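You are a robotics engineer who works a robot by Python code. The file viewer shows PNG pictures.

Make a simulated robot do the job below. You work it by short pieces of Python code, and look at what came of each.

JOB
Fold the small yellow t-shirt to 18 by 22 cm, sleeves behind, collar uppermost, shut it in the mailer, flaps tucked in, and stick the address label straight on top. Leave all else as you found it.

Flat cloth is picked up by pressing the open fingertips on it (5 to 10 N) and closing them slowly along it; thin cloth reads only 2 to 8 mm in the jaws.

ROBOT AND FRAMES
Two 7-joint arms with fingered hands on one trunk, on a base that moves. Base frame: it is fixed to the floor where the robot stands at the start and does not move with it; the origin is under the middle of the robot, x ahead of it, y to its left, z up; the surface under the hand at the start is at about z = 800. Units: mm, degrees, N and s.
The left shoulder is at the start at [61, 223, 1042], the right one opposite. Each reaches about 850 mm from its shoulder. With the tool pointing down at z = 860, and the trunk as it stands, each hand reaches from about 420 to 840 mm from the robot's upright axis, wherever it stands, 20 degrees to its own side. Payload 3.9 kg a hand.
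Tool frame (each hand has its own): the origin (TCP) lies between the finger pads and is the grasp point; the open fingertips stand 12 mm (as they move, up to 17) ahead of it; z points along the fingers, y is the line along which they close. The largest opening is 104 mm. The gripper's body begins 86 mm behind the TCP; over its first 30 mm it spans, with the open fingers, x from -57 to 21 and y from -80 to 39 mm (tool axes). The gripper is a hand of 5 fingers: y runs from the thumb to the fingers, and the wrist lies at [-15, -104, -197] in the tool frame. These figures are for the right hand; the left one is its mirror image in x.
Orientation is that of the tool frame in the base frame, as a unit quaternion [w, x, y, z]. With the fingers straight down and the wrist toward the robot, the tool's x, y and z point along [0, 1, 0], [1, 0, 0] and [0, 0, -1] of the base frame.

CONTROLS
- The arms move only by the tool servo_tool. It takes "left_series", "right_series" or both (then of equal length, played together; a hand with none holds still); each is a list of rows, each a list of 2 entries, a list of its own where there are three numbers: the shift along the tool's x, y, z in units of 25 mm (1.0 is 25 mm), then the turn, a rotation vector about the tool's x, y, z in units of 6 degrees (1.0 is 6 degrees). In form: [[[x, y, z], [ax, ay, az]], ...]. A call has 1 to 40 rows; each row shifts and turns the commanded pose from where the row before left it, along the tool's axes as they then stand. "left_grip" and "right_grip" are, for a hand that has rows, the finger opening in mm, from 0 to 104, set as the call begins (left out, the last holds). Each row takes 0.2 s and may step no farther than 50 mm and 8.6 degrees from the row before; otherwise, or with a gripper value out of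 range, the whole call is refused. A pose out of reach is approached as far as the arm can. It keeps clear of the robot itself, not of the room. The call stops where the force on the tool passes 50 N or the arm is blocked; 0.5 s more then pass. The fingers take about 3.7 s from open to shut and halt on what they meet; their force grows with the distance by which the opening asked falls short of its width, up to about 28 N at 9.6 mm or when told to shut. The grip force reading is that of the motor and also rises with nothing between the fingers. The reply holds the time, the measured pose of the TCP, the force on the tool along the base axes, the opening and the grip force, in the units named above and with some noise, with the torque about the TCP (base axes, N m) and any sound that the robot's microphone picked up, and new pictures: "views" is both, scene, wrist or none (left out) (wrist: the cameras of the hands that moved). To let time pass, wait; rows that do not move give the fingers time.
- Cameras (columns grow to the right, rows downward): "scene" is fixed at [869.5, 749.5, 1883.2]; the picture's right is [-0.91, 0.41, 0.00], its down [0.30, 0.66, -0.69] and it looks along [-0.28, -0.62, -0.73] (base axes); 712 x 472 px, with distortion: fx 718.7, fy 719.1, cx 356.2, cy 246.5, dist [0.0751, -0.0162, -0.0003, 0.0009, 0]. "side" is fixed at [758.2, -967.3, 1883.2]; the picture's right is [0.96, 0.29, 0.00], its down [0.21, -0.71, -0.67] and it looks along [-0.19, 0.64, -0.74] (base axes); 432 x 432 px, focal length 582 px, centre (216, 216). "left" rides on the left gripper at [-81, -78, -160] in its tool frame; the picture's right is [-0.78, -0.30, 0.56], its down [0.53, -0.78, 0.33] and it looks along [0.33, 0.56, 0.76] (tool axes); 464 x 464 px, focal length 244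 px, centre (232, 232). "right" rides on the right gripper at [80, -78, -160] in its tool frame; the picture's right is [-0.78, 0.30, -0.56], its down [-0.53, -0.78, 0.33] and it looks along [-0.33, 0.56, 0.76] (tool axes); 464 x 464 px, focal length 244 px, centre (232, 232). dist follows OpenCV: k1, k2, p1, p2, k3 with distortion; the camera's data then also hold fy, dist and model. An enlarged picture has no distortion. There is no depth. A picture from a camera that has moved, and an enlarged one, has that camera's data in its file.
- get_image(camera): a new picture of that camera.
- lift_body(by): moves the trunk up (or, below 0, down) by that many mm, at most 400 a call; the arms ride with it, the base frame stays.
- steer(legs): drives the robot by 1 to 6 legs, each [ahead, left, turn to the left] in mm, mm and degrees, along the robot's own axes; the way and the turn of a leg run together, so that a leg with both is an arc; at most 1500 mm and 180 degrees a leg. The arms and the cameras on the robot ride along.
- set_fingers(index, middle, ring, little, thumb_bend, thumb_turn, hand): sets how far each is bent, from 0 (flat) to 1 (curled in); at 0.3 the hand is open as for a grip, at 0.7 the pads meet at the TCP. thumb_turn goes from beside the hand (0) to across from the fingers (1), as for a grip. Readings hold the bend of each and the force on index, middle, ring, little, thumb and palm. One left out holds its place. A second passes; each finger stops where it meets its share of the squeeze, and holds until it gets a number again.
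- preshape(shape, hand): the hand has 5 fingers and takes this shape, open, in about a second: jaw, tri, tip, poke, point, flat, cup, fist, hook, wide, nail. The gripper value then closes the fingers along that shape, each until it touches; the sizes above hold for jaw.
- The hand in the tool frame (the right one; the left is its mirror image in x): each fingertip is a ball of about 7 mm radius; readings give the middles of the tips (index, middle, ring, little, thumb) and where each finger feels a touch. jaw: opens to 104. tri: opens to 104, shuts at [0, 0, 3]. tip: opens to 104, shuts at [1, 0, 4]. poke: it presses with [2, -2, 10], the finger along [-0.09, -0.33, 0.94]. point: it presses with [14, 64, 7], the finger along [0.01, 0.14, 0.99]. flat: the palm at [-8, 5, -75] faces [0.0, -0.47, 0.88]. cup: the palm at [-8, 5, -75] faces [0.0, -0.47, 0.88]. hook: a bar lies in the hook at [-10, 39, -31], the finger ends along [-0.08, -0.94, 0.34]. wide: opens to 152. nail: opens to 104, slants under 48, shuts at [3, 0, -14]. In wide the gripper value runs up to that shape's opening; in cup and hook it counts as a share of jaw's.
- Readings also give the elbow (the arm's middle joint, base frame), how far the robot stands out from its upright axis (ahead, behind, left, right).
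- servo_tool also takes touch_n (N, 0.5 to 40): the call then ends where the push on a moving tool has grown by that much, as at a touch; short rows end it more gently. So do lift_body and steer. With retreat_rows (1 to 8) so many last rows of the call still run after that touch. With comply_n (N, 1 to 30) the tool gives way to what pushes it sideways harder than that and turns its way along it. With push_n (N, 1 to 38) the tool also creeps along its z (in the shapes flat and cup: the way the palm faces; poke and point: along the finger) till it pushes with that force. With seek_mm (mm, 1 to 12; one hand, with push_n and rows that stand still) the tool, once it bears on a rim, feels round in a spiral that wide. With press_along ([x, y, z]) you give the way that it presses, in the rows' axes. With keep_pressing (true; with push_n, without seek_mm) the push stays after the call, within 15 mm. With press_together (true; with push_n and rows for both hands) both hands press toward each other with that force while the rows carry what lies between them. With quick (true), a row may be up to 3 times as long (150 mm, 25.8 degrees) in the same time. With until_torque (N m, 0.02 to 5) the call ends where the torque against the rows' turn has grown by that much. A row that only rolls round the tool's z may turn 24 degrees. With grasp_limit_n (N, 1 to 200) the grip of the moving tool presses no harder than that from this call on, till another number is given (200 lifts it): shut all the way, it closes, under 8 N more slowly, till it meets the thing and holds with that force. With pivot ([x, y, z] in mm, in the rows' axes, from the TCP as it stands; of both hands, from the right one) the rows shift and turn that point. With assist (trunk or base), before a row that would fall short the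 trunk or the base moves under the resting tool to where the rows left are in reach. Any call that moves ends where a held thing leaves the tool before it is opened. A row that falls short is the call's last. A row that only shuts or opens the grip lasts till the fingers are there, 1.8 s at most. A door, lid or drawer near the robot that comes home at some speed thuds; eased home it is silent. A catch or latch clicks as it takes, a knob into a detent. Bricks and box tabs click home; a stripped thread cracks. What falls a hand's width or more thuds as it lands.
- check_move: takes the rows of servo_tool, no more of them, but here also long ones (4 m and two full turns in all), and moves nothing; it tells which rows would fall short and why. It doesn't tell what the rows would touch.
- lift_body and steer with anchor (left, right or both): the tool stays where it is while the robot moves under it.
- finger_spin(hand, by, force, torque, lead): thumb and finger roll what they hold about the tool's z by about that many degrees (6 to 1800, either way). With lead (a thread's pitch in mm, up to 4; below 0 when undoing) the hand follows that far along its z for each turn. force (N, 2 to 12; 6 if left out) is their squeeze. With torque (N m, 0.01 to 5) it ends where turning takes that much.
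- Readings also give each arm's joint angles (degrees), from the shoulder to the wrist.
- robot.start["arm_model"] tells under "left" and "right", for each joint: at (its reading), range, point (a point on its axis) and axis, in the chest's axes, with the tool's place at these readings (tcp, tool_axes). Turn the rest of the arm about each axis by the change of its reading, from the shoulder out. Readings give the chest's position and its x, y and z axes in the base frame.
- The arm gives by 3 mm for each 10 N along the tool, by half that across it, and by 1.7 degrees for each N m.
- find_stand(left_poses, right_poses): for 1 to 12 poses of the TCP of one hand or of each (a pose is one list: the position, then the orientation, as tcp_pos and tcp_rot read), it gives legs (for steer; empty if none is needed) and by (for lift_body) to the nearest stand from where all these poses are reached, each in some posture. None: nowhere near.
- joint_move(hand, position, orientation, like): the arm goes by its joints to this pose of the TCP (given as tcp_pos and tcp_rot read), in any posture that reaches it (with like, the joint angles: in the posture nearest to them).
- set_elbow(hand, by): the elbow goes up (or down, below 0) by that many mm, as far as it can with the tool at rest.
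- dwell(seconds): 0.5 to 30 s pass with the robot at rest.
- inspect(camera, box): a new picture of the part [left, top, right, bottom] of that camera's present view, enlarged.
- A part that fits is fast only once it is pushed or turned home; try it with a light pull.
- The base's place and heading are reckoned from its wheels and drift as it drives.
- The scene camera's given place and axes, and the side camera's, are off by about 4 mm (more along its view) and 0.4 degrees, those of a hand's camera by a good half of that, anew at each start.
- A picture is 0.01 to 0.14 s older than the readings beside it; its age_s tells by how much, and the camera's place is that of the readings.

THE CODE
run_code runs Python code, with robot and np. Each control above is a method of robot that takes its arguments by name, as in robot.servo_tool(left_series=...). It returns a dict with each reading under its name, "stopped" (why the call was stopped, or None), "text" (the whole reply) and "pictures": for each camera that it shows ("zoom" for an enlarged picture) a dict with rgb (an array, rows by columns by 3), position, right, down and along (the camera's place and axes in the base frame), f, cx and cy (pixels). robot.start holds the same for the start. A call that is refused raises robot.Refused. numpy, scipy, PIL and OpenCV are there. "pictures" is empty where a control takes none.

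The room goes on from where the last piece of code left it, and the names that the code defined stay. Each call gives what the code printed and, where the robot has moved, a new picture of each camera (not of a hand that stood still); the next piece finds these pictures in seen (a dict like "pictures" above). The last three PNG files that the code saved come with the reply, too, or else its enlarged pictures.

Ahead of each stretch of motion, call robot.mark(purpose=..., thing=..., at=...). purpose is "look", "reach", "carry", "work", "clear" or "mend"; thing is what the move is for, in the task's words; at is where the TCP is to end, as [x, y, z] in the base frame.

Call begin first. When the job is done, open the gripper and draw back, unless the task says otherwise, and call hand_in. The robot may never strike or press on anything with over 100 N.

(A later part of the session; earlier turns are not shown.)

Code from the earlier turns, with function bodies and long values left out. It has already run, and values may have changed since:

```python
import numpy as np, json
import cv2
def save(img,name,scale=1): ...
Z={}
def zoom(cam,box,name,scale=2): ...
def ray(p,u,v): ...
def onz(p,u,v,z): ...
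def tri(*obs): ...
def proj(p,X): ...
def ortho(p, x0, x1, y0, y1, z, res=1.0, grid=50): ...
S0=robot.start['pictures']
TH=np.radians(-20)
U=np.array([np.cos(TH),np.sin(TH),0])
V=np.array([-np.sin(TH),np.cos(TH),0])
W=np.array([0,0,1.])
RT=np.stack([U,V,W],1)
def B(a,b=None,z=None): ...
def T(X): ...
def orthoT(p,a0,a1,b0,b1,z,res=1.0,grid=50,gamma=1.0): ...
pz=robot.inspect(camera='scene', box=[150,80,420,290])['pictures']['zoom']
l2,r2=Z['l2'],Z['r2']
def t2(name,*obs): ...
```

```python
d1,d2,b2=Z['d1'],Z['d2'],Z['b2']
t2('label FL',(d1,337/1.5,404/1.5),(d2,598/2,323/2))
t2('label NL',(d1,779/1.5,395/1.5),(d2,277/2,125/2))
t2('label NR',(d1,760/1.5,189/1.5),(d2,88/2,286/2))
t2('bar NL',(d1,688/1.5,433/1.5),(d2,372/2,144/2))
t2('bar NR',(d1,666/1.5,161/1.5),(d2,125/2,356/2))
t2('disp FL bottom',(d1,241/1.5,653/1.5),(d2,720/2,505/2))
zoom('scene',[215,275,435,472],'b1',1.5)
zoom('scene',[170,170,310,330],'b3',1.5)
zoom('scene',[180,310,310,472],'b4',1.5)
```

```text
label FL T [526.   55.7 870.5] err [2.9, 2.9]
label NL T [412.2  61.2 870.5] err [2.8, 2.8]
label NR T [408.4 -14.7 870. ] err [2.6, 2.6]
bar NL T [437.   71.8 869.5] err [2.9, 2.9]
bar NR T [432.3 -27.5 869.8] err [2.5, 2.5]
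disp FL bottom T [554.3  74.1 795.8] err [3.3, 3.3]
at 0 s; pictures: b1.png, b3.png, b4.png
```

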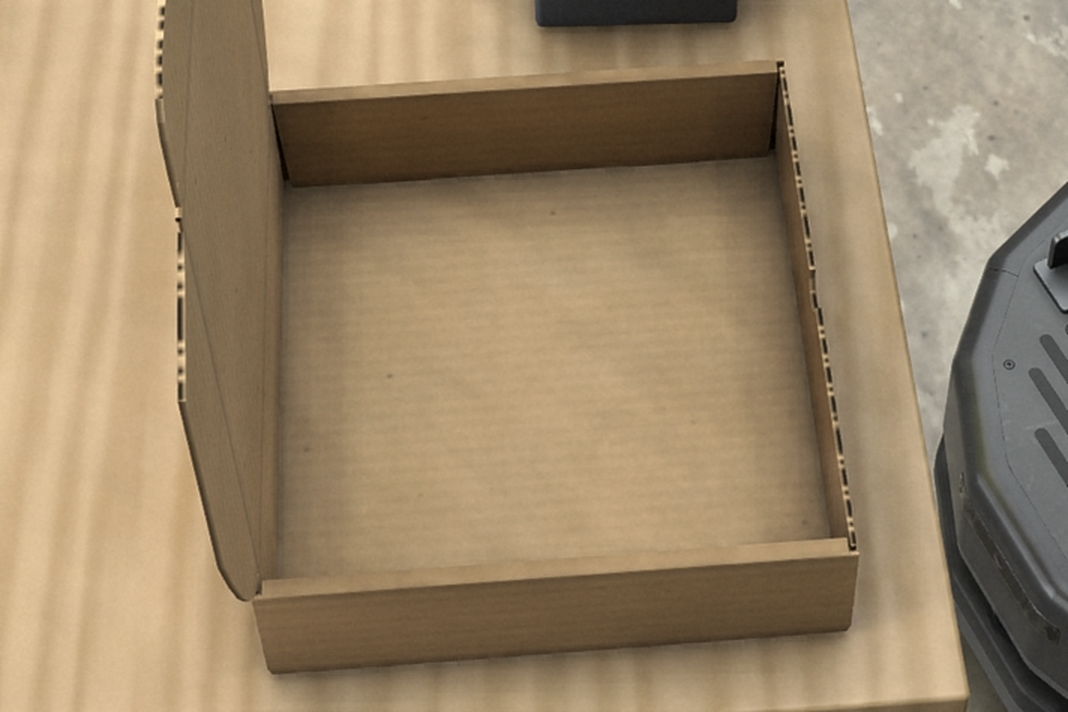

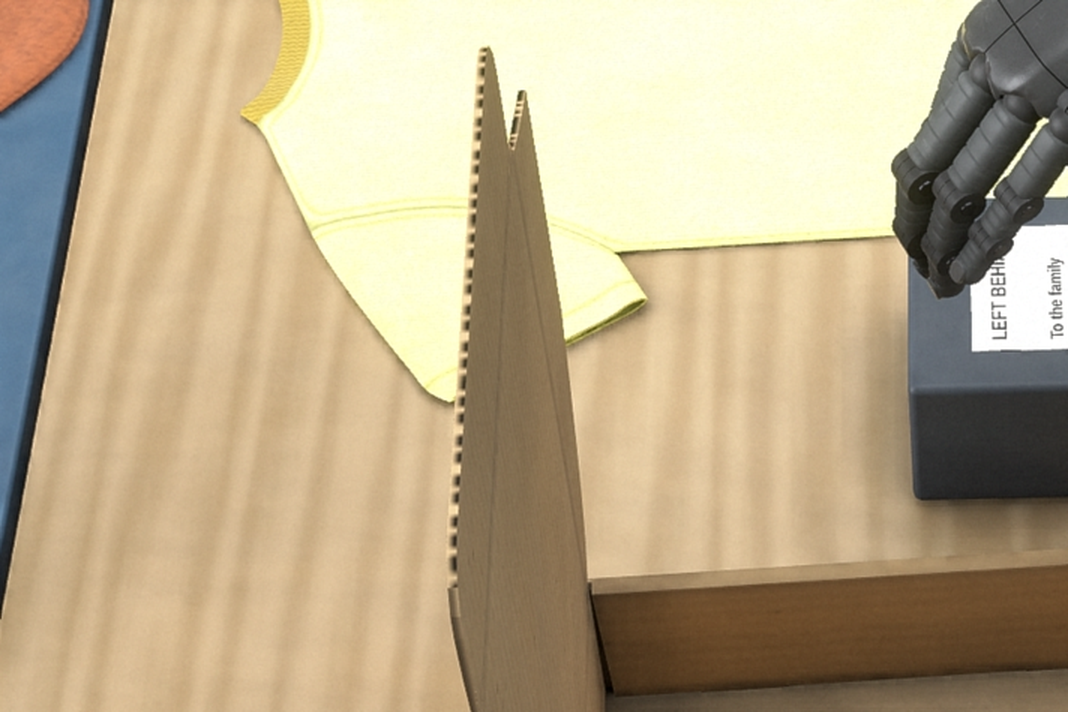

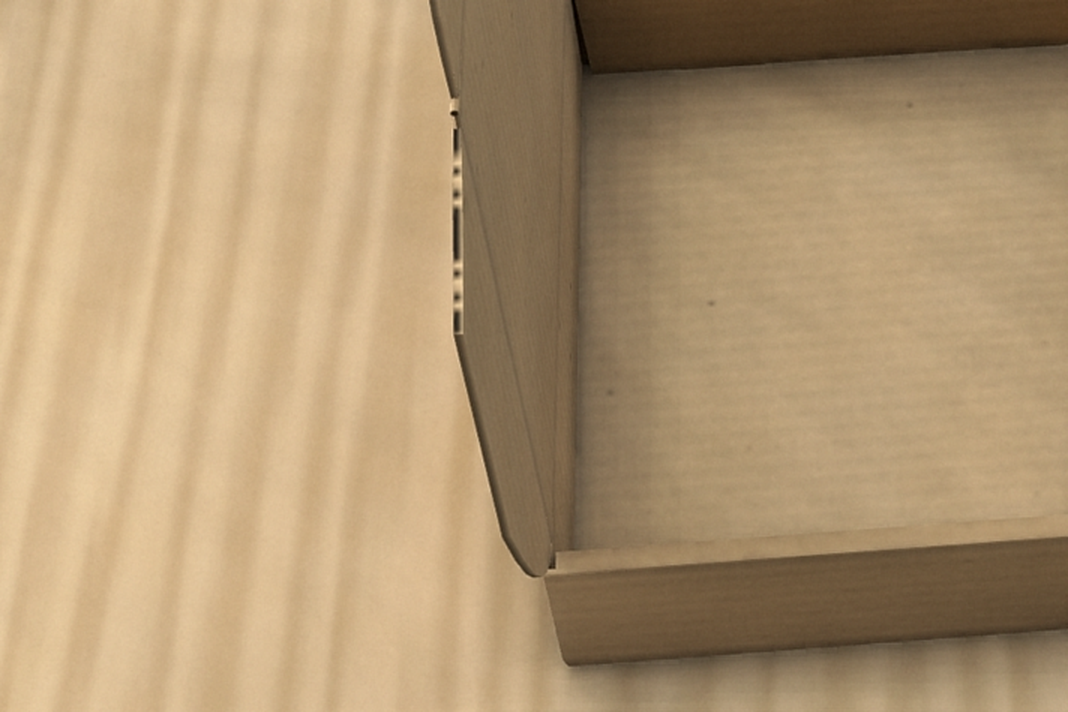

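```python
b1,b3,b4,s1,s2,l1=[Z[k] for k in ('b1','b3','b4','s1','s2','l1')]
t2('front-right top',(b1,783/1.5,62/1.5),(b2,116/2,430/2))
t2('front-left top',(b1,858/1.5,551/1.5),(b2,470/2,97/2))
t2('back-right top',(b1,270/1.5,93/1.5),(b2,643/2,700/2))
t2('back-left top',(b1,254/1.5,597/1.5),(s2,665/2,186/2))
t2('back-left bot',(b1,270/1.5,673/1.5),(s2,630/2,320/2))
t2('Ldust outer top',(b4,458/1.5,334/1.5),(s1,793/2,194/2),(l1,69/2,574/2))
t2('lid L top',(b4,455/1.5,105/1.5),(s1,730/2,212/2),(l1,50/2,500/2))
t2('Rdust outer top',(b3,524/1.5,91/1.5),(s1,195/2,838/2),(l1,573/2,139/2))
t2('Rdust inner top',(b3,512/1.5,148/1.5),(s1,312/2,672/2),(l1,393/2,194/2))
t2('lid R top',(s1,318/2,652/2),(l1,366/2,178/2))
t2('tuck top R',(b3,486/1.5,48/1.5),(s1,392/2,424/2),(l1,105/2,16/2))
t2('tuck top L',(b3,453/1.5,588/1.5),(s1,745/2,68/2))
t2('Rdust lower corner',(s2,222/2,520/2),(l1,775/2,398/2))
for n,(u,v) in {'FL bot':(851,629),'BL bot':(270,673),'in FR':(772,156),'in BR':(290,187)}.items(): print(n,T(onz(b1,u/1.5,v/1.5,800)))
for n,(u,v) in {'FR bot':(118,540),'BR bot':(626,811),'in FL':(458,216)}.items(): print(n,T(onz(b2,u/2,v/2,800)))
save(orthoT(b1,350,750,100,480,865,0.5,gamma=1),'o1.png')
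save(orthoT(b2,350,750,100,480,865,0.5,gamma=1),'o2.png')
save(orthoT(S0['left'],350,750,-60,320,865,0.5,gamma=1),'o3.png')
```

```text
front-right top T [432.1 166.2 864.7] err [3.0, 3.0]
front-left top T [432.5 442.8 866.4] err [5.3, 5.3]
back-right top T [690.7 167.8 865.7] err [4.5, 4.5]
back-left top T [691.6 443.2 864.4] err [4.8, 4.8]
back-left bot T [691.5 443.8 796.7] err [4.5, 4.5]
Ldust outer top T [ 690.9  491.1 1094.3] err [5.0, 5.2, 2.1]
lid L top T [ 691.8  429.8 1122.3] err [5.7, 5.3, 2.2]
Rdust outer top T [ 692.2  118.  1094.5] err [5.3, 3.0, 3.8]
Rdust inner top T [ 692.3  173.8 1115.8] err [5.3, 4.3, 2.3]
lid R top T [ 696.4  176.3 1123.3] err [1.6, 1.6]
tuck top R T [ 691.9  197.6 1184.6] err [6.0, 4.2, 3.4]
tuck top L T [ 689.8  421.1 1175.2] err [3.5, 3.5]
Rdust lower corner T [696.5 116.4 977.6] err [0.8, 0.8]
FL bot [426.9 442.4 800. ]
BL bot [686.9 444.2 800. ]
in FR [433.6 174.  800. ]
in BR [682.9 175.3 800. ]
FR bot [438.5 163.4 800. ]
BR bot [697.8 165.4 800. ]
in FL [442.7 434.6 800. ]
at 0 s; pictures: o1.png, o2.png, o3.png
```

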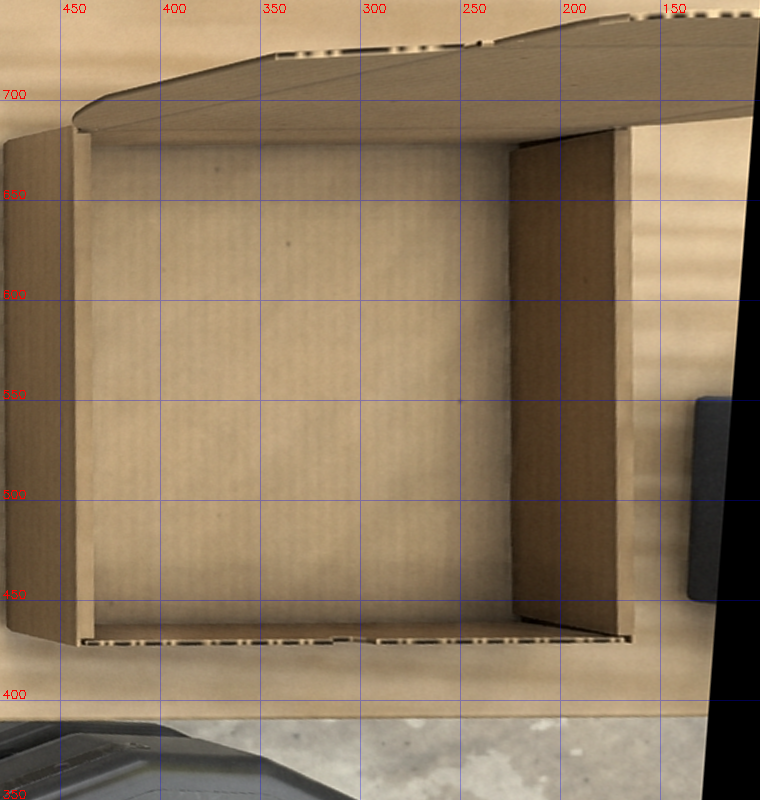

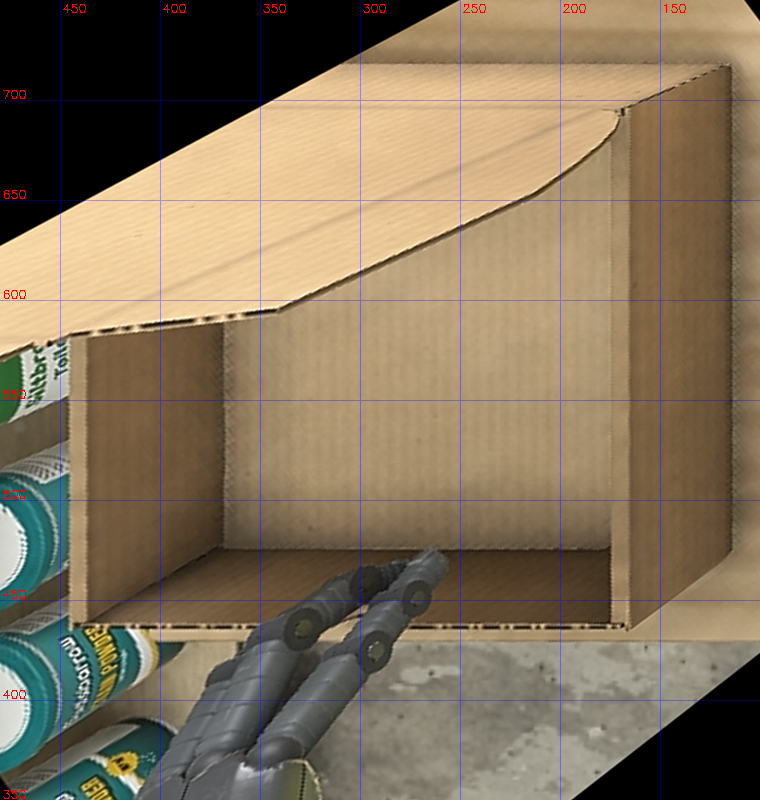

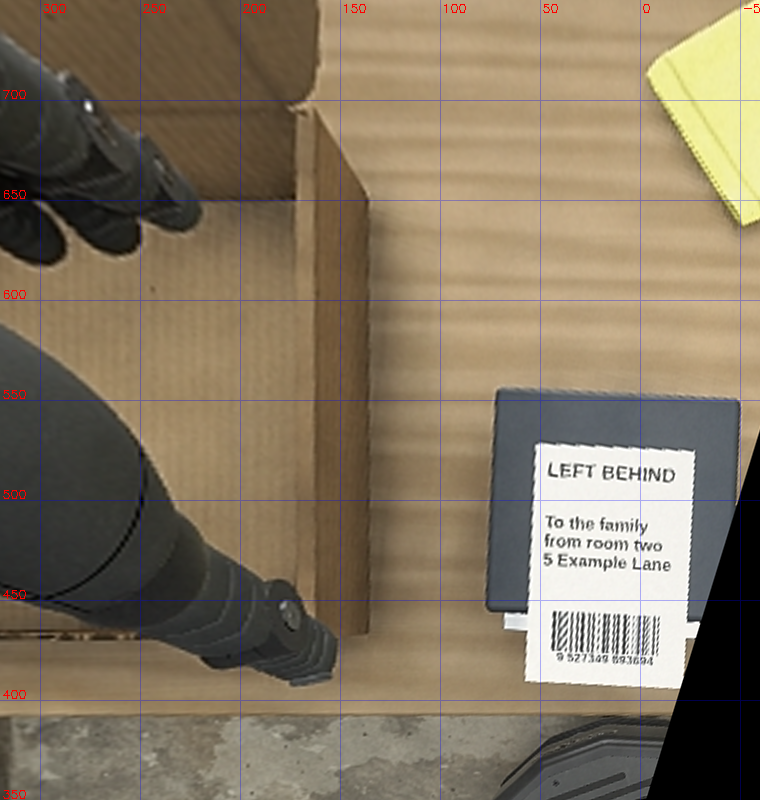

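```python
sc,sd=S0['scene'],S0['side']
print('bench leg floor',T(onz(sc,345,88,0)),'stool',T(onz(sc,240,88,0)),T(onz(sc,170,94,0)))
print('bench rail',T(onz(sc,420,22,200)),T(onz(sc,490,18,200)))
for uv in [(437,400),(470,325),(640,400),(610,350),(540,313)]: print('base rim',uv,T(onz(sc,*uv,230)))
zoom('side',[170,0,432,230],'sh1',2)
zoom('left',[60,340,260,464],'sh2',2)
zoom('right',[0,330,300,464],'sh3',2)
```

```text
bench leg floor [  404.9 -1752.5    -0. ] stool [  877.5 -1786.      0. ] [ 1185.6 -1759.7     0. ]
bench rail [   51.6 -1943.2   200. ] [ -267.8 -1950.    200. ]
base rim (437, 400) [274.4  15.6 230. ]
base rim (470, 325) [ 143.  -219.8  230. ]
base rim (640, 400) [-250.1   50.4  230. ]
base rim (610, 350) [-223.8 -108.2  230. ]
base rim (540, 313) [ -65.9 -248.2  230. ]
at 0 s; pictures: sh1.png, sh2.png, sh3.png
```

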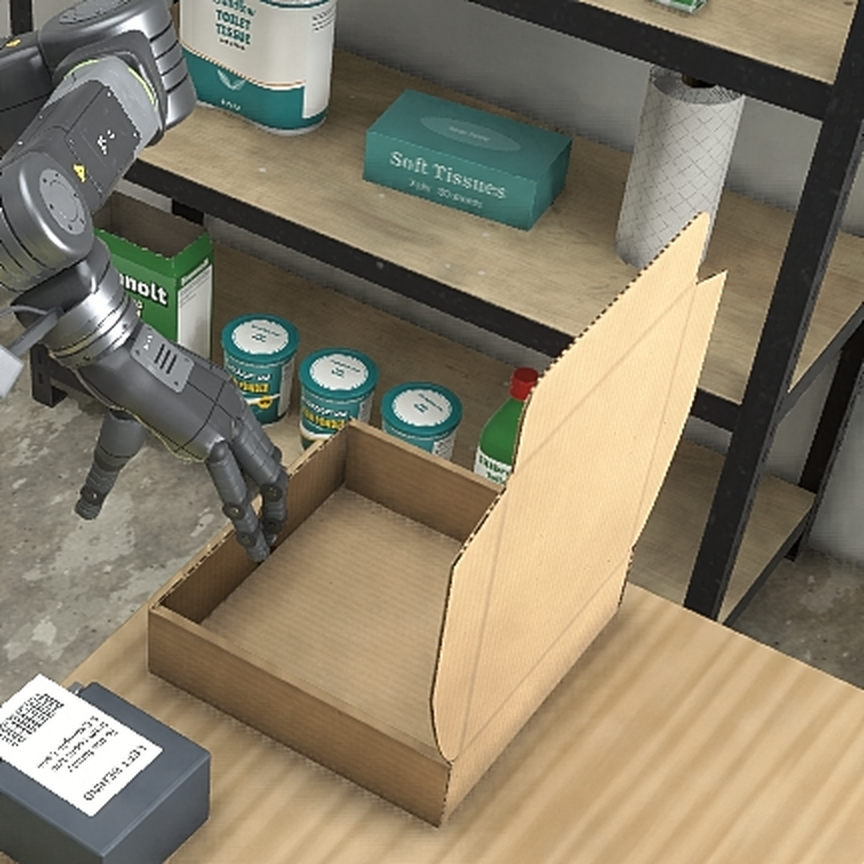

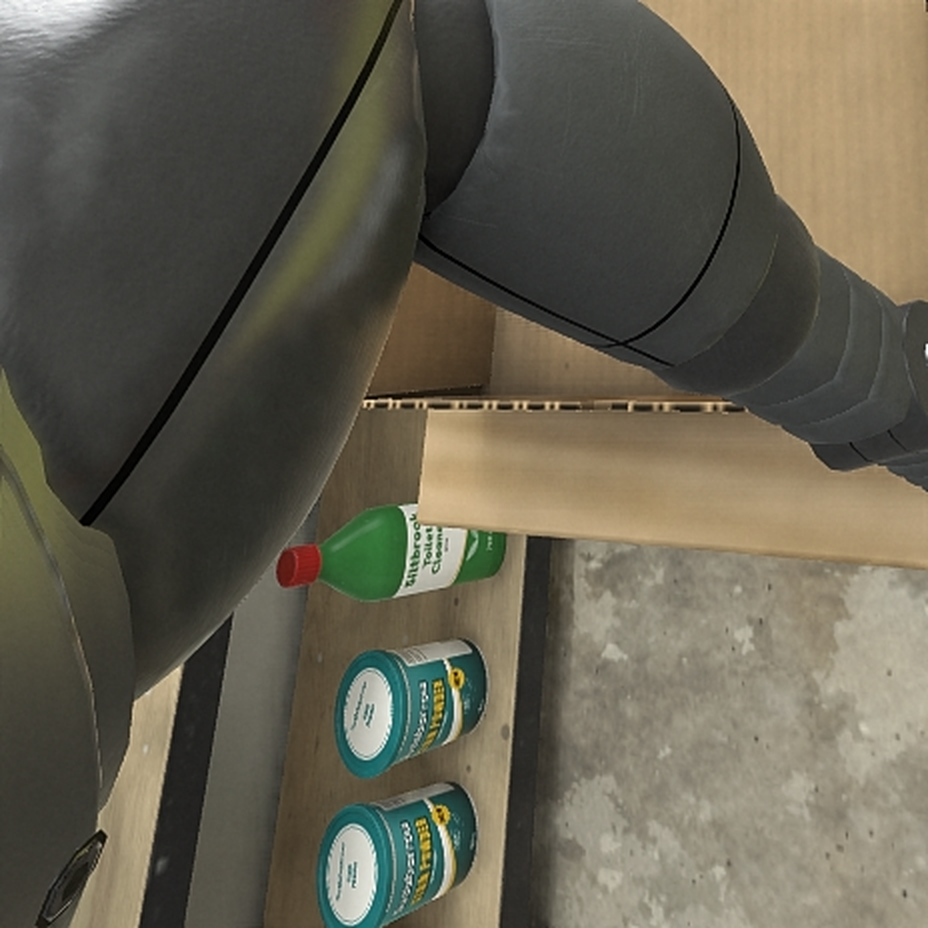

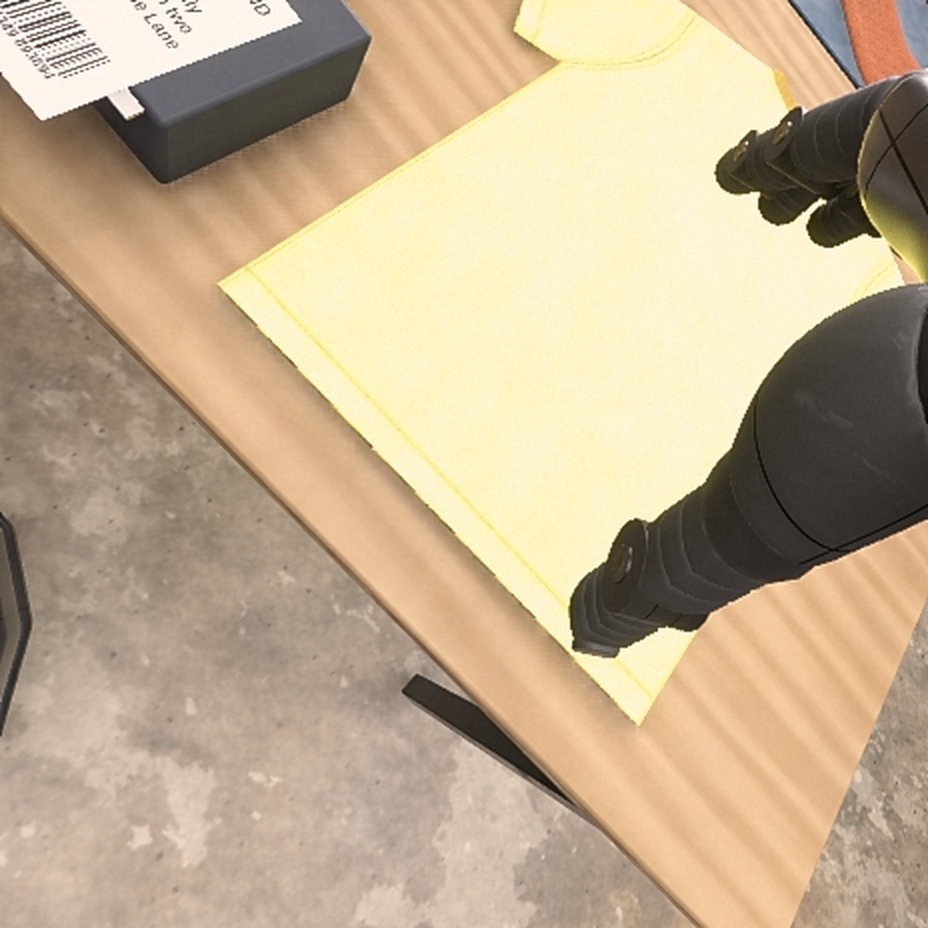

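```python
sh1,sh2,sh3=Z['sh1'],Z['sh2'],Z['sh3']
print('shelf foot',T(onz(sh1,45/2,405/2,0)),'table leg',T(onz(sh3,410/2,685/2,0)))
t2('bottle cap',(sh1,525/2,376/2),(sh2,288/2,567/2))
print('table left end',T(onz(sh1,640/2,587/2,800)),T(onz(sh1,860/2,685/2,800)),T(onz(sh2,419/2,523/2,800)))
from scipy.spatial.transform import Rotation as Rot, Slerp
AM=robot.start['arm_model']
def q2R(q): return Rot.from_quat([q[1],q[2],q[3],q[0]]).as_matrix()
def R2q(R): x,y,z,w=Rot.from_matrix(R).as_quat(); return [float(w),float(x),float(y),float(z)]
def fk(hand,q,full=False):
    m=AM[hand]; R=np.eye(3); t=np.zeros(3); pts=[];axs=[]
    for i in range(7):
        p=np.array(m['point'][i]); a=np.array(m['axis'][i]); a=a/np.linalg.norm(a)
        pts.append(R@p+t); axs.append(R@a)
        Ri=Rot.from_rotvec(a*np.radians(q[i]-m['at'][i])).as_matrix()
        t=t+R@(p-Ri@p); R=R@Ri
    P=R@np.array(m['tcp'])+t; Rt=R@np.array(m['tool_axes']).T
    return (P,Rt,np.array(pts),np.array(axs)) if full else (P,Rt)
def ik(hand,P,R,q0,iters=80,mid=0.02):
    m=AM[hand]; lo,hi=np.array(m['range']).T; q=np.array(q0,float); c=(lo+hi)/2; h=(hi-lo)/2
    for it in range(iters):
        p,r,pts,axs=fk(hand,q,True)
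        e=np.r_[(P-p)/200,Rot.from_matrix(R@r.T).as_rotvec()]
        J=np.r_[np.cross(axs,p-pts).T/200,axs.T]
        Jp=J.T@np.linalg.inv(J@J.T+1e-3*np.eye(6))
        g=-((q-c)/h)**5
        dq=Jp@e+(np.eye(7)-Jp@J)@g*(mid*5 if it<iters-8 else 0)
        n=np.abs(dq).max()
        if n>0.3: dq*=0.3/n
        q=np.clip(q+np.degrees(dq),lo,hi)
    p,r,pts,axs=fk(hand,q,True)
    return q,np.linalg.norm(P-p),np.degrees(np.linalg.norm(Rot.from_matrix(R@r.T).as_rotvec())),np.minimum(q-lo,hi-q).min(),pts
st=robot.start
Cp=np.array(st['chest position']);Cr=np.array(st['chest axes']).T
for h in ('left','right'):
    p,r,pts,_=fk(h,st[h+'_joint angles'],True); print(h,Cr@p+Cp,(pts@Cr.T+Cp))
def tool(yaw=0,pitch=0,roll=0):
    # T frame. yaw: heading of tool y from +a (deg, left positive); pitch: fingers swing toward tool y; roll about tool y
    R0=np.array([[0,1,0],[1,0,0],[0,0,-1.]]).T
    return Rot.from_euler('z',yaw,degrees=True).as_matrix()@R0@Rot.from_euler('x',-pitch,degrees=True).as_matrix()@Rot.from_euler('y',roll,degrees=True).as_matrix()
print(tool(0,30))
def pose7(Pt,Rt): return [float(x) for x in B(Pt)]+R2q(RT@Rt)
Lp=[pose7([750,-35,812],tool(0)),pose7([750,-307,830],tool(0)),pose7([450,-412,812],tool(0)),pose7([450,-290,812],tool(0)),pose7([845,-195,812],tool(0)),pose7([450,-195,830],tool(0))]
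Rp=[pose7([750,-487,812],tool(0)),pose7([750,-215,830],tool(0)),pose7([450,-110,812],tool(0)),pose7([450,-232,812],tool(0)),pose7([845,-327,812],tool(0)),pose7([450,-327,830],tool(0))]
print(robot.find_stand(left_poses=Lp,right_poses=Rp))
```

```text
shelf foot [-473.4 1119.4    0. ] table leg [ 408.3 -546.3    0. ]
bottle cap T [ 257.2 1213.3  341.9] err [2.4, 2.4]
table left end [699.7 473.9 800. ] [884.8 477.4 800. ] [381.6 471.6 800. ]
left [ 499.2  -61.4 1027.5] [[  61.1  153.5 1041.9]
 [  61.1  223.  1041.9]
 [ 151.7  236.8 1077.4]
 [ 364.6  249.1 1164.1]
 [ 386.9  155.9 1188.6]
 [ 395.   -46.3 1224.8]
 [ 428.   -46.3 1180.9]]
right [ 333.  -364.9 1091.8] [[  61.1 -153.6 1041.9]
 [  61.1 -223.1 1041.9]
 [  26.7 -303.7 1086.1]
 [ -37.5 -492.6 1201.1]
 [  49.9 -466.  1238.7]
 [ 229.4 -379.7 1289.6]
 [ 262.3 -379.8 1245.4]]
[[ 0.   0.9  0.5]
 [ 1.   0.   0. ]
 [ 0.   0.5 -0.9]]
{'stopped': None, 'text': 'legs: [[150.0, -300.0, 0.0], [0.0, 0.0, -30.0]]\nby: 200.0', 'legs': [[150.0, -300.0, 0.0], [0.0, 0.0, -30.0]], 'by': 200.0, 'pictures': {}}
at 0 s; pictures: scene, side
```

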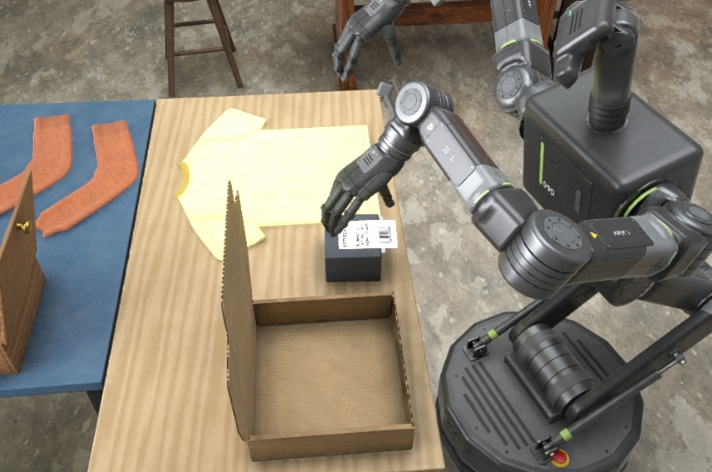

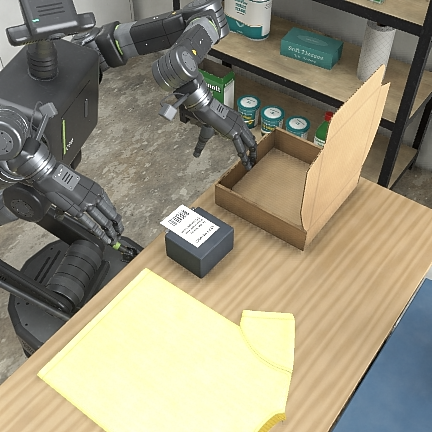

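```python
def chestT(a0,b0,h,yaw=0,pitch=10.3,fw=19.5):
    Rz=Rot.from_euler('z',yaw,degrees=True).as_matrix()
    return Rz@np.array([fw,2,0])+np.array([a0,b0,1048.4+h]), Rz@Rot.from_euler('y',pitch,degrees=True).as_matrix()
def ikT(hand,P,R,C,q0=None):
    cp,cr=C
    if q0 is None: q0=[60,40,-45,80,45,-50,30] if hand=='left' else [60,40,-45,80,45,-50,30]
    q,ep,er,mg,pts=ik(hand,cr.T@(np.array(P,float)-cp),cr.T@R,q0)
    return q,ep,er,mg,pts@cr.T+cp
for a0 in (60,120,180,240):
  for h in (0,100,200):
    C=chestT(a0,-261,h); out=[]
    for P,R in [([750,-35,812],tool(0)),([750,-307,830],tool(0)),([750,-171,900],tool(0)),([450,-412,812],tool(0)),([450,-412,812],tool(-45)),([450,-290,812],tool(-45)),([845,-195,812],tool(0)),([450,-195,830],tool(0)),([650,-195,980],tool(0))]:
        q,ep,er,mg,pts=ikT('left',P,R,C,st['left_joint angles'])
        out.append('%3d/%3d'%(ep+er,mg))
    print(a0,h,' '.join(out))
```

```text
60 0   0/ 51   0/ 20   0/ 41   0/ 12   0/ 27   0/ 17  11/  0   0/  7   0/ 31
60 100   0/ 56   0/ 18   0/ 42   0/ 13   0/ 27   0/ 22  29/  2   0/ 11   0/ 35
60 200   0/ 50   0/  9   0/ 39   0/ 15   0/ 27   0/ 33  91/ 17   0/ 22   0/ 39
120 0   0/ 48   0/ 28   0/ 37   0/  7   0/ 23   0/  7   0/ 33  15/  0   0/ 29
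120 100   0/ 57   0/ 27   0/ 42   0/  9   0/ 25   0/ 13   0/ 30   0/  3   0/ 32
120 200   0/ 60   0/ 23   0/ 47   0/ 15   0/ 27   0/ 25   0/ 20   0/ 15   0/ 34
180 0   0/ 37   0/ 32   0/ 34   0/  0   0/ 17   6/  0   0/ 42  72/  0   0/ 27
180 100   0/ 42   0/ 31   0/ 37   0/  4   0/ 21   0/  5   0/ 40  26/  0   0/ 22
180 200   0/ 52   0/ 29   0/ 43   0/  7   0/ 26   0/ 18   0/ 35   0/  9   0/ 23
240 0   0/ 23   0/ 30   0/ 28  47/  0   0/  9  57/  0   0/ 39 110/  0   0/ 17
240 100   0/ 28   0/ 30   0/ 28  12/  0   0/ 15   0/  0   0/ 44  54/  0   0/ 11
240 200   0/ 39   0/ 32   0/ 34   0/  2   0/ 25   0/ 13   0/ 43   0/  5   0/ 12
at 0 s; pictures: none, as the robot has not moved
```

```python
from scipy.interpolate import PchipInterpolator, CubicSpline
S={'r':robot.start}
def upd(r):
    S['r']=r; return r
def cur(h):
    r=S['r']; return T(r[h+'_tcp_pos']), RT.T@q2R(r[h+'_tcp_rot'])
def ypr(R):
    R0=np.array([[0,1,0],[1,0,0],[0,0,-1.]]).T
    y=R[:,1]; return 'x%s y%s z%s'%tuple(np.array2string(R[:,i],precision=2,suppress_small=True) for i in range(3))
def show(r=None,hands=('left','right'),tips=False):
    r=r or S['r']
    print('t',r['time_s'],'stopped:',r['stopped'])
    for h in hands:
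        if h+'_tcp_pos' not in r: continue
        P=T(r[h+'_tcp_pos']);R=RT.T@q2R(r[h+'_tcp_rot'])
        print(' ',h,'P',P,ypr(R),'F',T(r[h+'_contact_force']),'w',r[h+'_width'],'gf',r[h+'_gripper_force'],'ff',r.get(h+'_finger forces'))
        print('      q',r[h+'_joint angles'],'elbow',T(r[h+'_elbow']))
        if tips: print('      tips',r[h+'_fingertips'])
    for l in r['text'].split('\n'):
        if ':' not in l or not (l.startswith('left_') or l.startswith('right_') or l.split(':')[0] in ('time_s','trunk travel left (down, up)','robot x, y, heading','stands out','chest position','chest axes')): print('   |',l)
def baseT():
    x,y,hd=S['r']['robot x, y, heading']; p=T([x,y,0]); return p[0],p[1],hd+20
def chestNow():
    r=S['r']; return T(r['chest position']), RT.T@np.array(r['chest axes']).T
def leg_to(a,b,yaw=0):
    a0,b0,y0=baseT(); th=np.radians(yaw-y0); d=np.array([a-a0,b-b0]); ang=-(np.radians(y0)+th/2)
    v=np.array([[np.cos(ang),-np.sin(ang)],[np.sin(ang),np.cos(ang)]])@d/np.sinc(th/2/np.pi)
    return [float(v[0]),float(v[1]),float(np.degrees(th))]
def mark(purpose,thing,P): robot.mark(purpose=purpose,thing=thing,at=[float(round(x,1)) for x in B(np.array(P,float))])
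print(leg_to(120,-261))
mark('reach','small yellow t-shirt',[750,-35,815])
r=upd(robot.steer(legs=[leg_to(120,-261)])); show(); print(baseT())
r=upd(robot.lift_body(by=190,anchor='both')); show(); print(baseT(),chestNow(),r['trunk travel left (down, up)'],r['stands out'])
```

```text
[69.47681803027368, -275.96911487392913, -20.0]
t 2.7 stopped: None
  left P [ 613.3 -321.1 1026.1] x[0. 1. 0.] y[ 1. -0. -0.] z[-0.  0. -1.] F [0.1 0.  0.1] w 103.7 gf 0.0 ff [0.0, 0.0, 0.0, 0.1, 0.0, 0.1]
      q [121.7, 8.0, -81.4, 92.0, 74.8, -96.7, 82.0] elbow [ 478.9   -8.7 1164. ]
  right P [ 445.3 -624.3 1090.6] x[0.01 1.   0.  ] y[ 1.   -0.01 -0.01] z[-0.01  0.   -1.  ] F [-0.1  0.1  0.3] w 103.7 gf 0.0 ff [0.1, 0.0, 0.0, 0.0, 0.0, 0.1]
      q [48.2, 124.8, -2.8, 122.7, 119.7, -71.1, 26.5] elbow [  73.3 -748.1 1201. ]
(np.float64(112.87530217303438), np.float64(-252.52339725131645), 0.10000000000000142)
t 6.0 stopped: None
  left P [ 613.2 -321.7 1025.4] x[0.01 1.   0.  ] y[ 1.   -0.01 -0.  ] z[-0.  0. -1.] F [ 0.3 -0.1  0.2] w 103.7 gf 0.0 ff [0.0, 0.0, 0.2, 0.1, 0.0, 0.0]
      q [95.6, 7.8, -99.5, 91.3, 57.6, -78.5, 89.5] elbow [ 451.7  -10.1 1269. ]
  right P [ 444.9 -624.3 1089.8] x[0.01 1.   0.  ] y[ 1.   -0.01 -0.  ] z[-0.  0. -1.] F [-0.1 -0.   0.3] w 103.7 gf 0.0 ff [0.0, 0.0, 0.0, 0.0, 0.1, 0.1]
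      q [28.4, 111.9, -28.2, 136.5, 77.8, -49.0, 47.3] elbow [  85.1 -786.3 1351. ]
(np.float64(112.84110015870183), np.float64(-252.4294279892379), 0.10000000000000142) (array([  85.5, -258.5, 1241.9]), array([[ 1.,  0.,  0.],
       [-0.,  1., -0.],
       [-0.,  0.,  1.]])) [-357.0, 34.0] [580.0, 330.0, 300.0, 610.0]
at 6 s; pictures: scene, right, left, side
```

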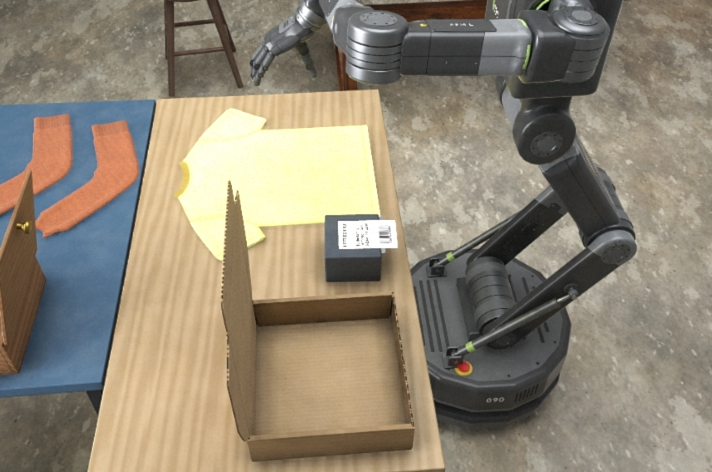

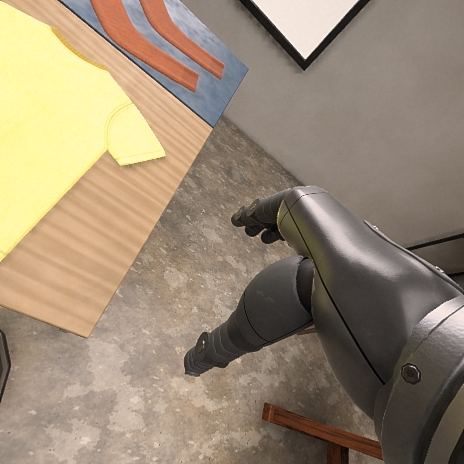

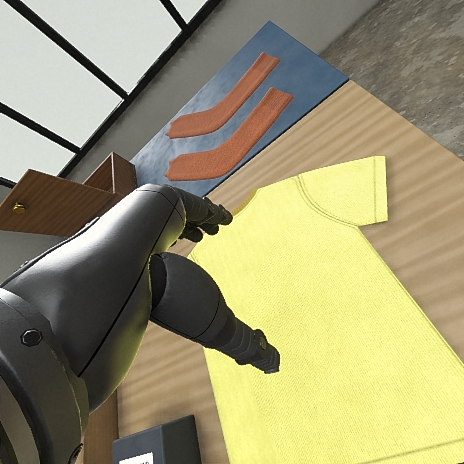

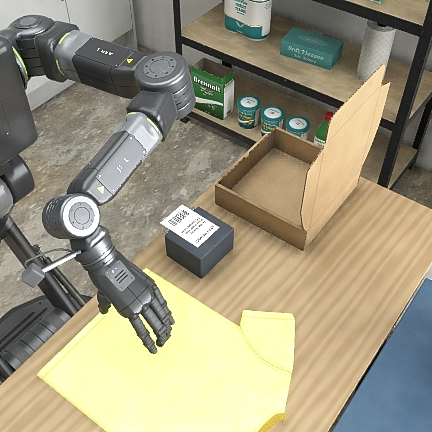

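```python
save(orthoT(seen['left'],350,950,-620,60,802,0.7),'o1.png')
save(orthoT(seen['right'],350,950,-620,60,802,0.7),'o2.png')
pz=robot.inspect(camera='scene', box=[150,80,420,290])['pictures']['zoom']; Z['shirt1']=pz
save(orthoT(pz,350,950,-620,60,802,0.7,gamma=2),'o3.png')
C=chestNow()
for da in (0,30,60,90):
    C2=(C[0]+np.array([da,0,0]),C[1]); out=[]
    for P,R in [([750,-35,812],tool(0)),([750,-307,830],tool(0)),([750,-171,900],tool(0)),([457,-404,812],tool(-35)),([457,-298,812],tool(-35)),([845,-195,812],tool(0)),([450,-195,830],tool(0)),([650,-195,980],tool(0))]:
        q,ep,er,mg,pts=ikT('left',P,R,C2,S['r']['left_joint angles'])
        out.append('%3d/%3d'%(ep+er,mg))
    print(da,' '.join(out))
```

```text
0   0/ 52   0/ 12   0/ 41   0/ 27   0/ 34  81/ 17   0/ 21   0/ 39
30   0/ 57   0/ 19   0/ 45   0/ 27   0/ 29  27/  0   0/ 17   0/ 37
60   0/ 61   0/ 24   0/ 48   0/ 26   0/ 25   0/ 23   0/ 14   0/ 33
90   0/ 58   0/ 27   0/ 46   0/ 26   0/ 22   0/ 31   0/ 11   0/ 27
at 6 s; pictures: o1.png, o2.png, o3.png
```

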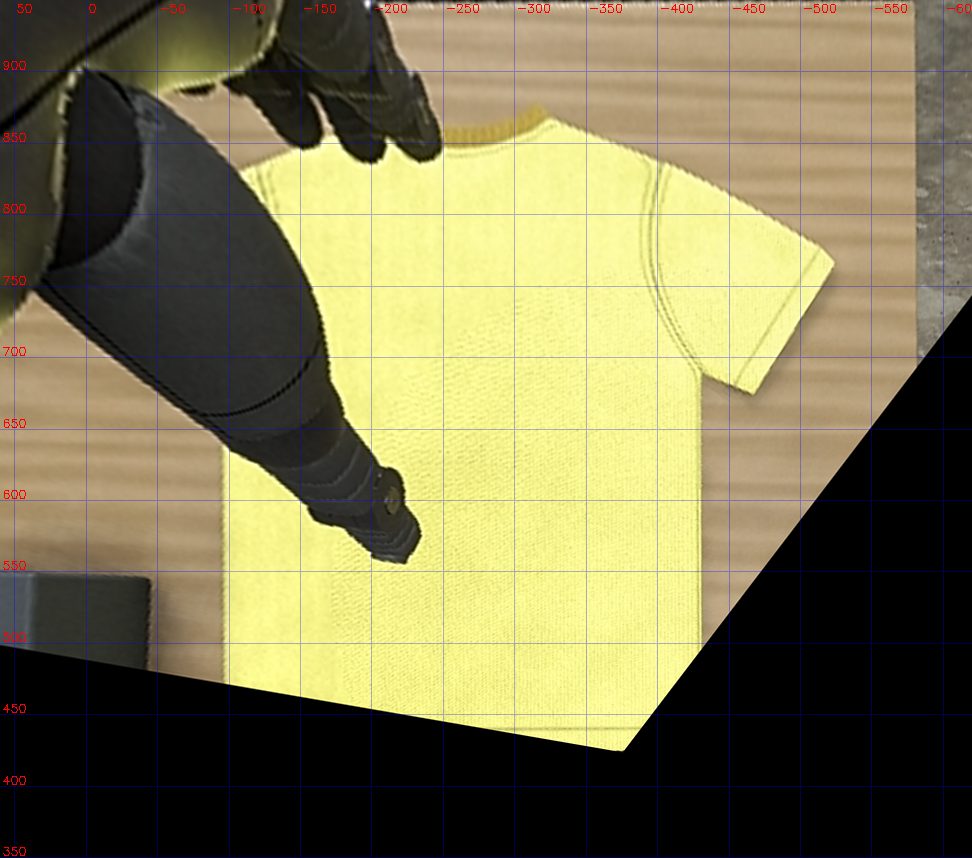

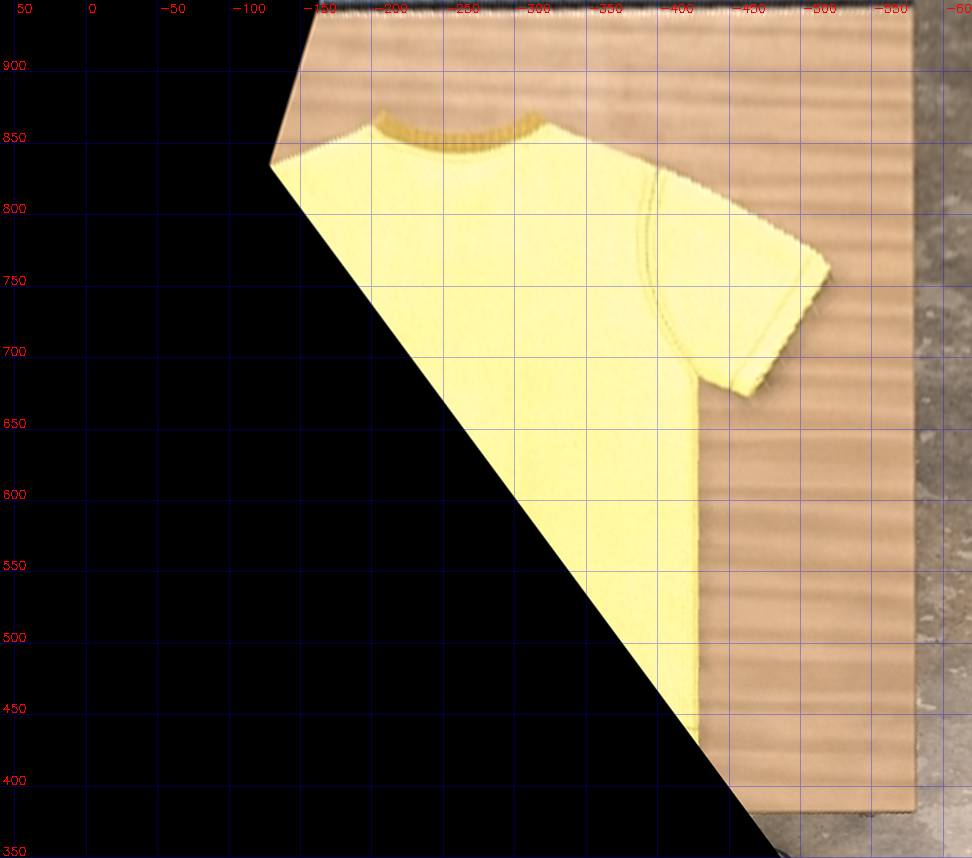

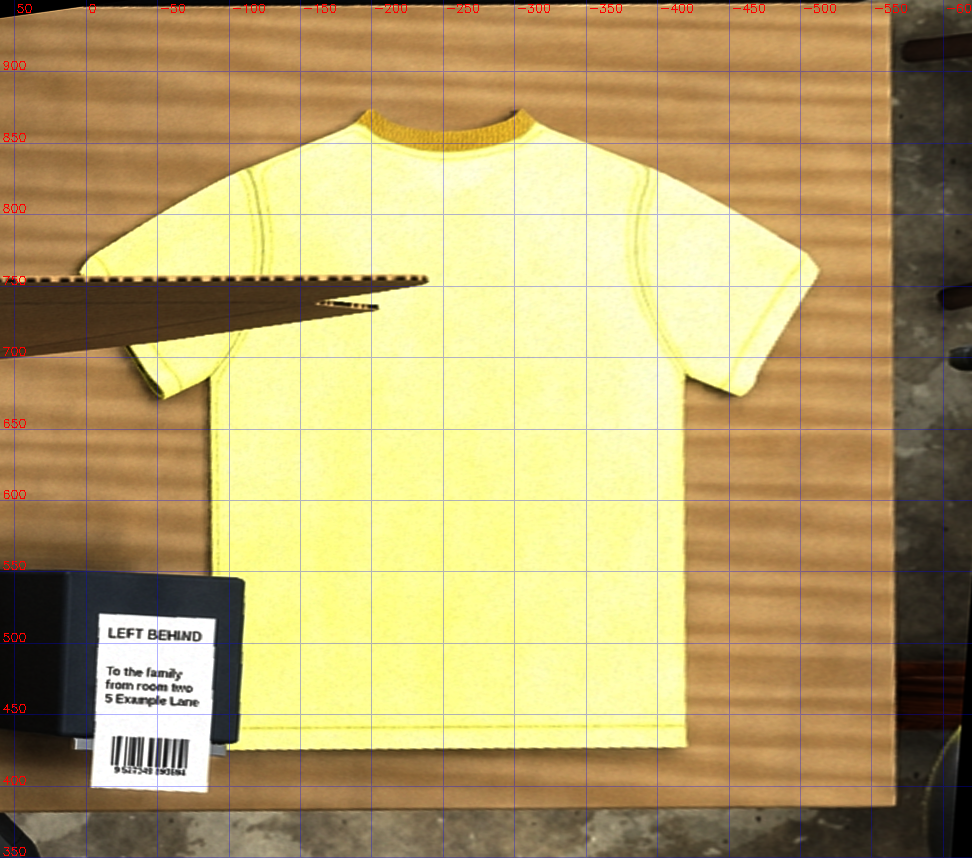

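```python
def ease(n,k=0.25):
    t=np.linspace(0,1,401); v=np.minimum(1,np.minimum(t,1-t)/k) if k>0 else np.ones_like(t); v=0.15+0.85*v
    s=np.r_[0,np.cumsum((v[1:]+v[:-1])/2)]; s/=s[-1]
    return np.interp(np.linspace(0,1,n+1),t,s)
def sample(way,n,k=0.25,knots=None):
    Ps=np.array([w[0] for w in way],float); Rs=Rot.from_matrix(np.array([w[1] for w in way]))
    if knots is None:
        d=[max(np.linalg.norm(Ps[i+1]-Ps[i]),np.degrees((Rs[i].inv()*Rs[i+1]).magnitude())*4,1e-3) for i in range(len(way)-1)]
        knots=np.r_[0,np.cumsum(d)]
    knots=np.array(knots,float)/knots[-1]; s=np.clip(ease(n,k),0,1)
    P=PchipInterpolator(knots,Ps)(s); R=Slerp(knots,Rs)(s).as_matrix()
    return list(zip(P,R))
def rows_of(poses):
    rows=[]
    for (P0,R0),(P1,R1) in zip(poses[:-1],poses[1:]):
        rows.append([[float(x) for x in R0.T@(np.array(P1)-np.array(P0))/25],[float(x) for x in np.degrees(Rot.from_matrix(R0.T@R1).as_rotvec())/6]])
    return rows
def steps(rows): return max(np.linalg.norm(r[0]) for r in rows)*25,max(np.linalg.norm(r[1]) for r in rows)*6
def build(L=None,R=None,n=None,v=36,w=7.5,k=0.25,knots=None,hold=0):
    ways={h:[cur(h)]+[(np.array(p,float),r) for p,r in wy] for h,wy in (('left',L),('right',R)) if wy}
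    for m in ([n] if n else range(2,41)):
        out={h:rows_of(sample(wy,m,k,knots)) for h,wy in ways.items()}
        if n or all(steps(r)[0]<=v and steps(r)[1]<=w for r in out.values()): break
    return {h+'_series':r+[[[0,0,0],[0,0,0]]]*hold for h,r in out.items()}
def chk(a):
    print({k:(len(v),np.round(steps(v),1)) for k,v in a.items()}); print(robot.check_move(**a)['text'])
def go(a,**kw):
    r=upd(robot.servo_tool(**a,**kw)); show(r,[h for h in ('left','right') if h+'_series' in a]); return r
def still(n): return [[[0,0,0],[0,0,0]]]*n
mark('reach','small yellow t-shirt',[750,-37,835])
r=upd(robot.steer(legs=[leg_to(176,-259)])); print(baseT(),chestNow()[0])
A=build(L=[([745,-70,900],tool(0)),([750,-37,840],tool(0))],R=[([462,-165,900],tool(35)),([456,-120,840],tool(35))])
chk(A)
```

```text
(np.float64(173.06675132283715), np.float64(-259.135465705795), -0.3000000000000007) [ 150.4 -265.  1241.7]
{'left_series': (23, array([22.,  0.])), 'right_series': (23, array([34.6,  2.2]))}
right hand would fall short: row 5, 6, 7, 8, 9, 10, 11, 17, 18, 19, 20, 21, 22, 23 (row 5: joint 4 at its end (1 is at the shoulder); short by 19.0 mm and 1.0 degrees; another posture of the arm reaches the last pose; with assist the robot looks for a place from which the rows are in reach)
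left fingertips at the last pose, as now bent (base frame): [[743.0, -316.0, 838.0], [750.0, -300.0, 837.0], [757.0, -284.0, 841.0], [759.0, -269.0, 860.0], [635.0, -270.0, 839.0]]
right fingertips at the last pose, as now bent (base frame): [[442.0, -247.0, 838.0], [448.0, -263.0, 837.0], [452.0, -280.0, 841.0], [454.0, -295.0, 860.0], [331.0, -283.0, 839.0]]
at 8 s; pictures: scene, right, left, side
```

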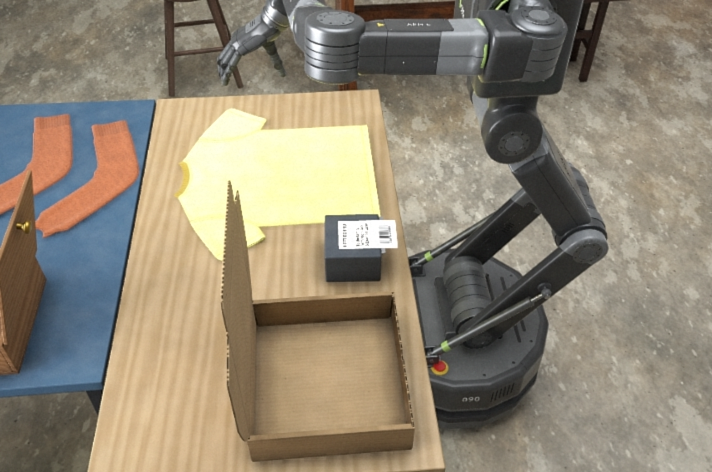

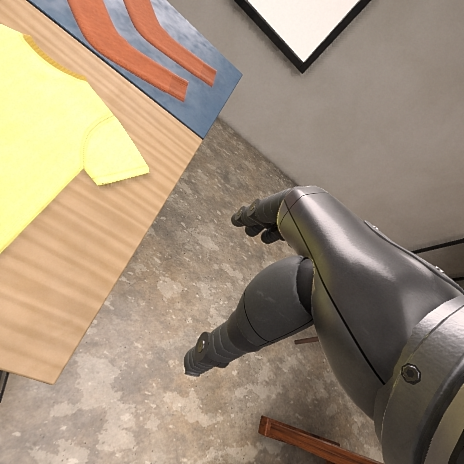

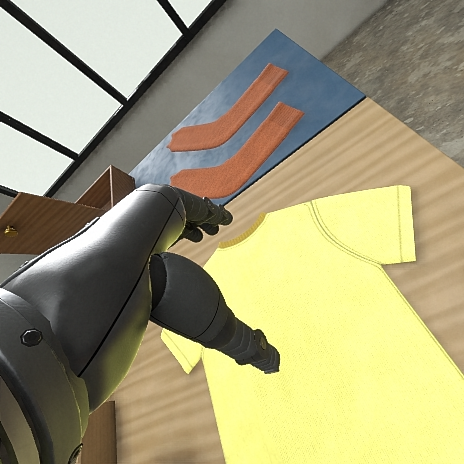

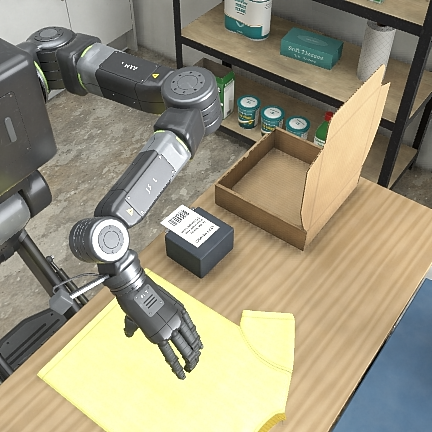

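```python
def chk(a,short=True):
    t=robot.check_move(**a)['text']
    print({k:(len(v),np.round(steps(v),1)) for k,v in a.items()}, '\n'.join(l for l in t.split('\n') if 'fingertips' not in l))
for yaw in (0,20,35,50,70):
    print('yaw',yaw)
    A=build(L=[([745,-70,900],tool(0)),([750,-37,840],tool(0))],R=[([545,-450,930],tool(yaw*0.4)),([490,-200,870],tool(yaw)),([456,-120,840],tool(yaw))])
    chk(A)
```

```text
yaw 0
{'left_series': (23, array([22.,  0.])), 'right_series': (23, array([34.6,  0.1]))} every row is in reach
yaw 20
{'left_series': (23, array([22.,  0.])), 'right_series': (23, array([34.6,  1.5]))} every row is in reach
yaw 35
{'left_series': (23, array([22.,  0.])), 'right_series': (23, array([34.6,  2.6]))} every row is in reach
yaw 50
{'left_series': (23, array([22.,  0.])), 'right_series': (23, array([34.6,  3.8]))} every row is in reach
yaw 70
{'left_series': (23, array([22.,  0.])), 'right_series': (23, array([34.6,  5.3]))} every row is in reach
at 8 s; pictures: scene, side
```

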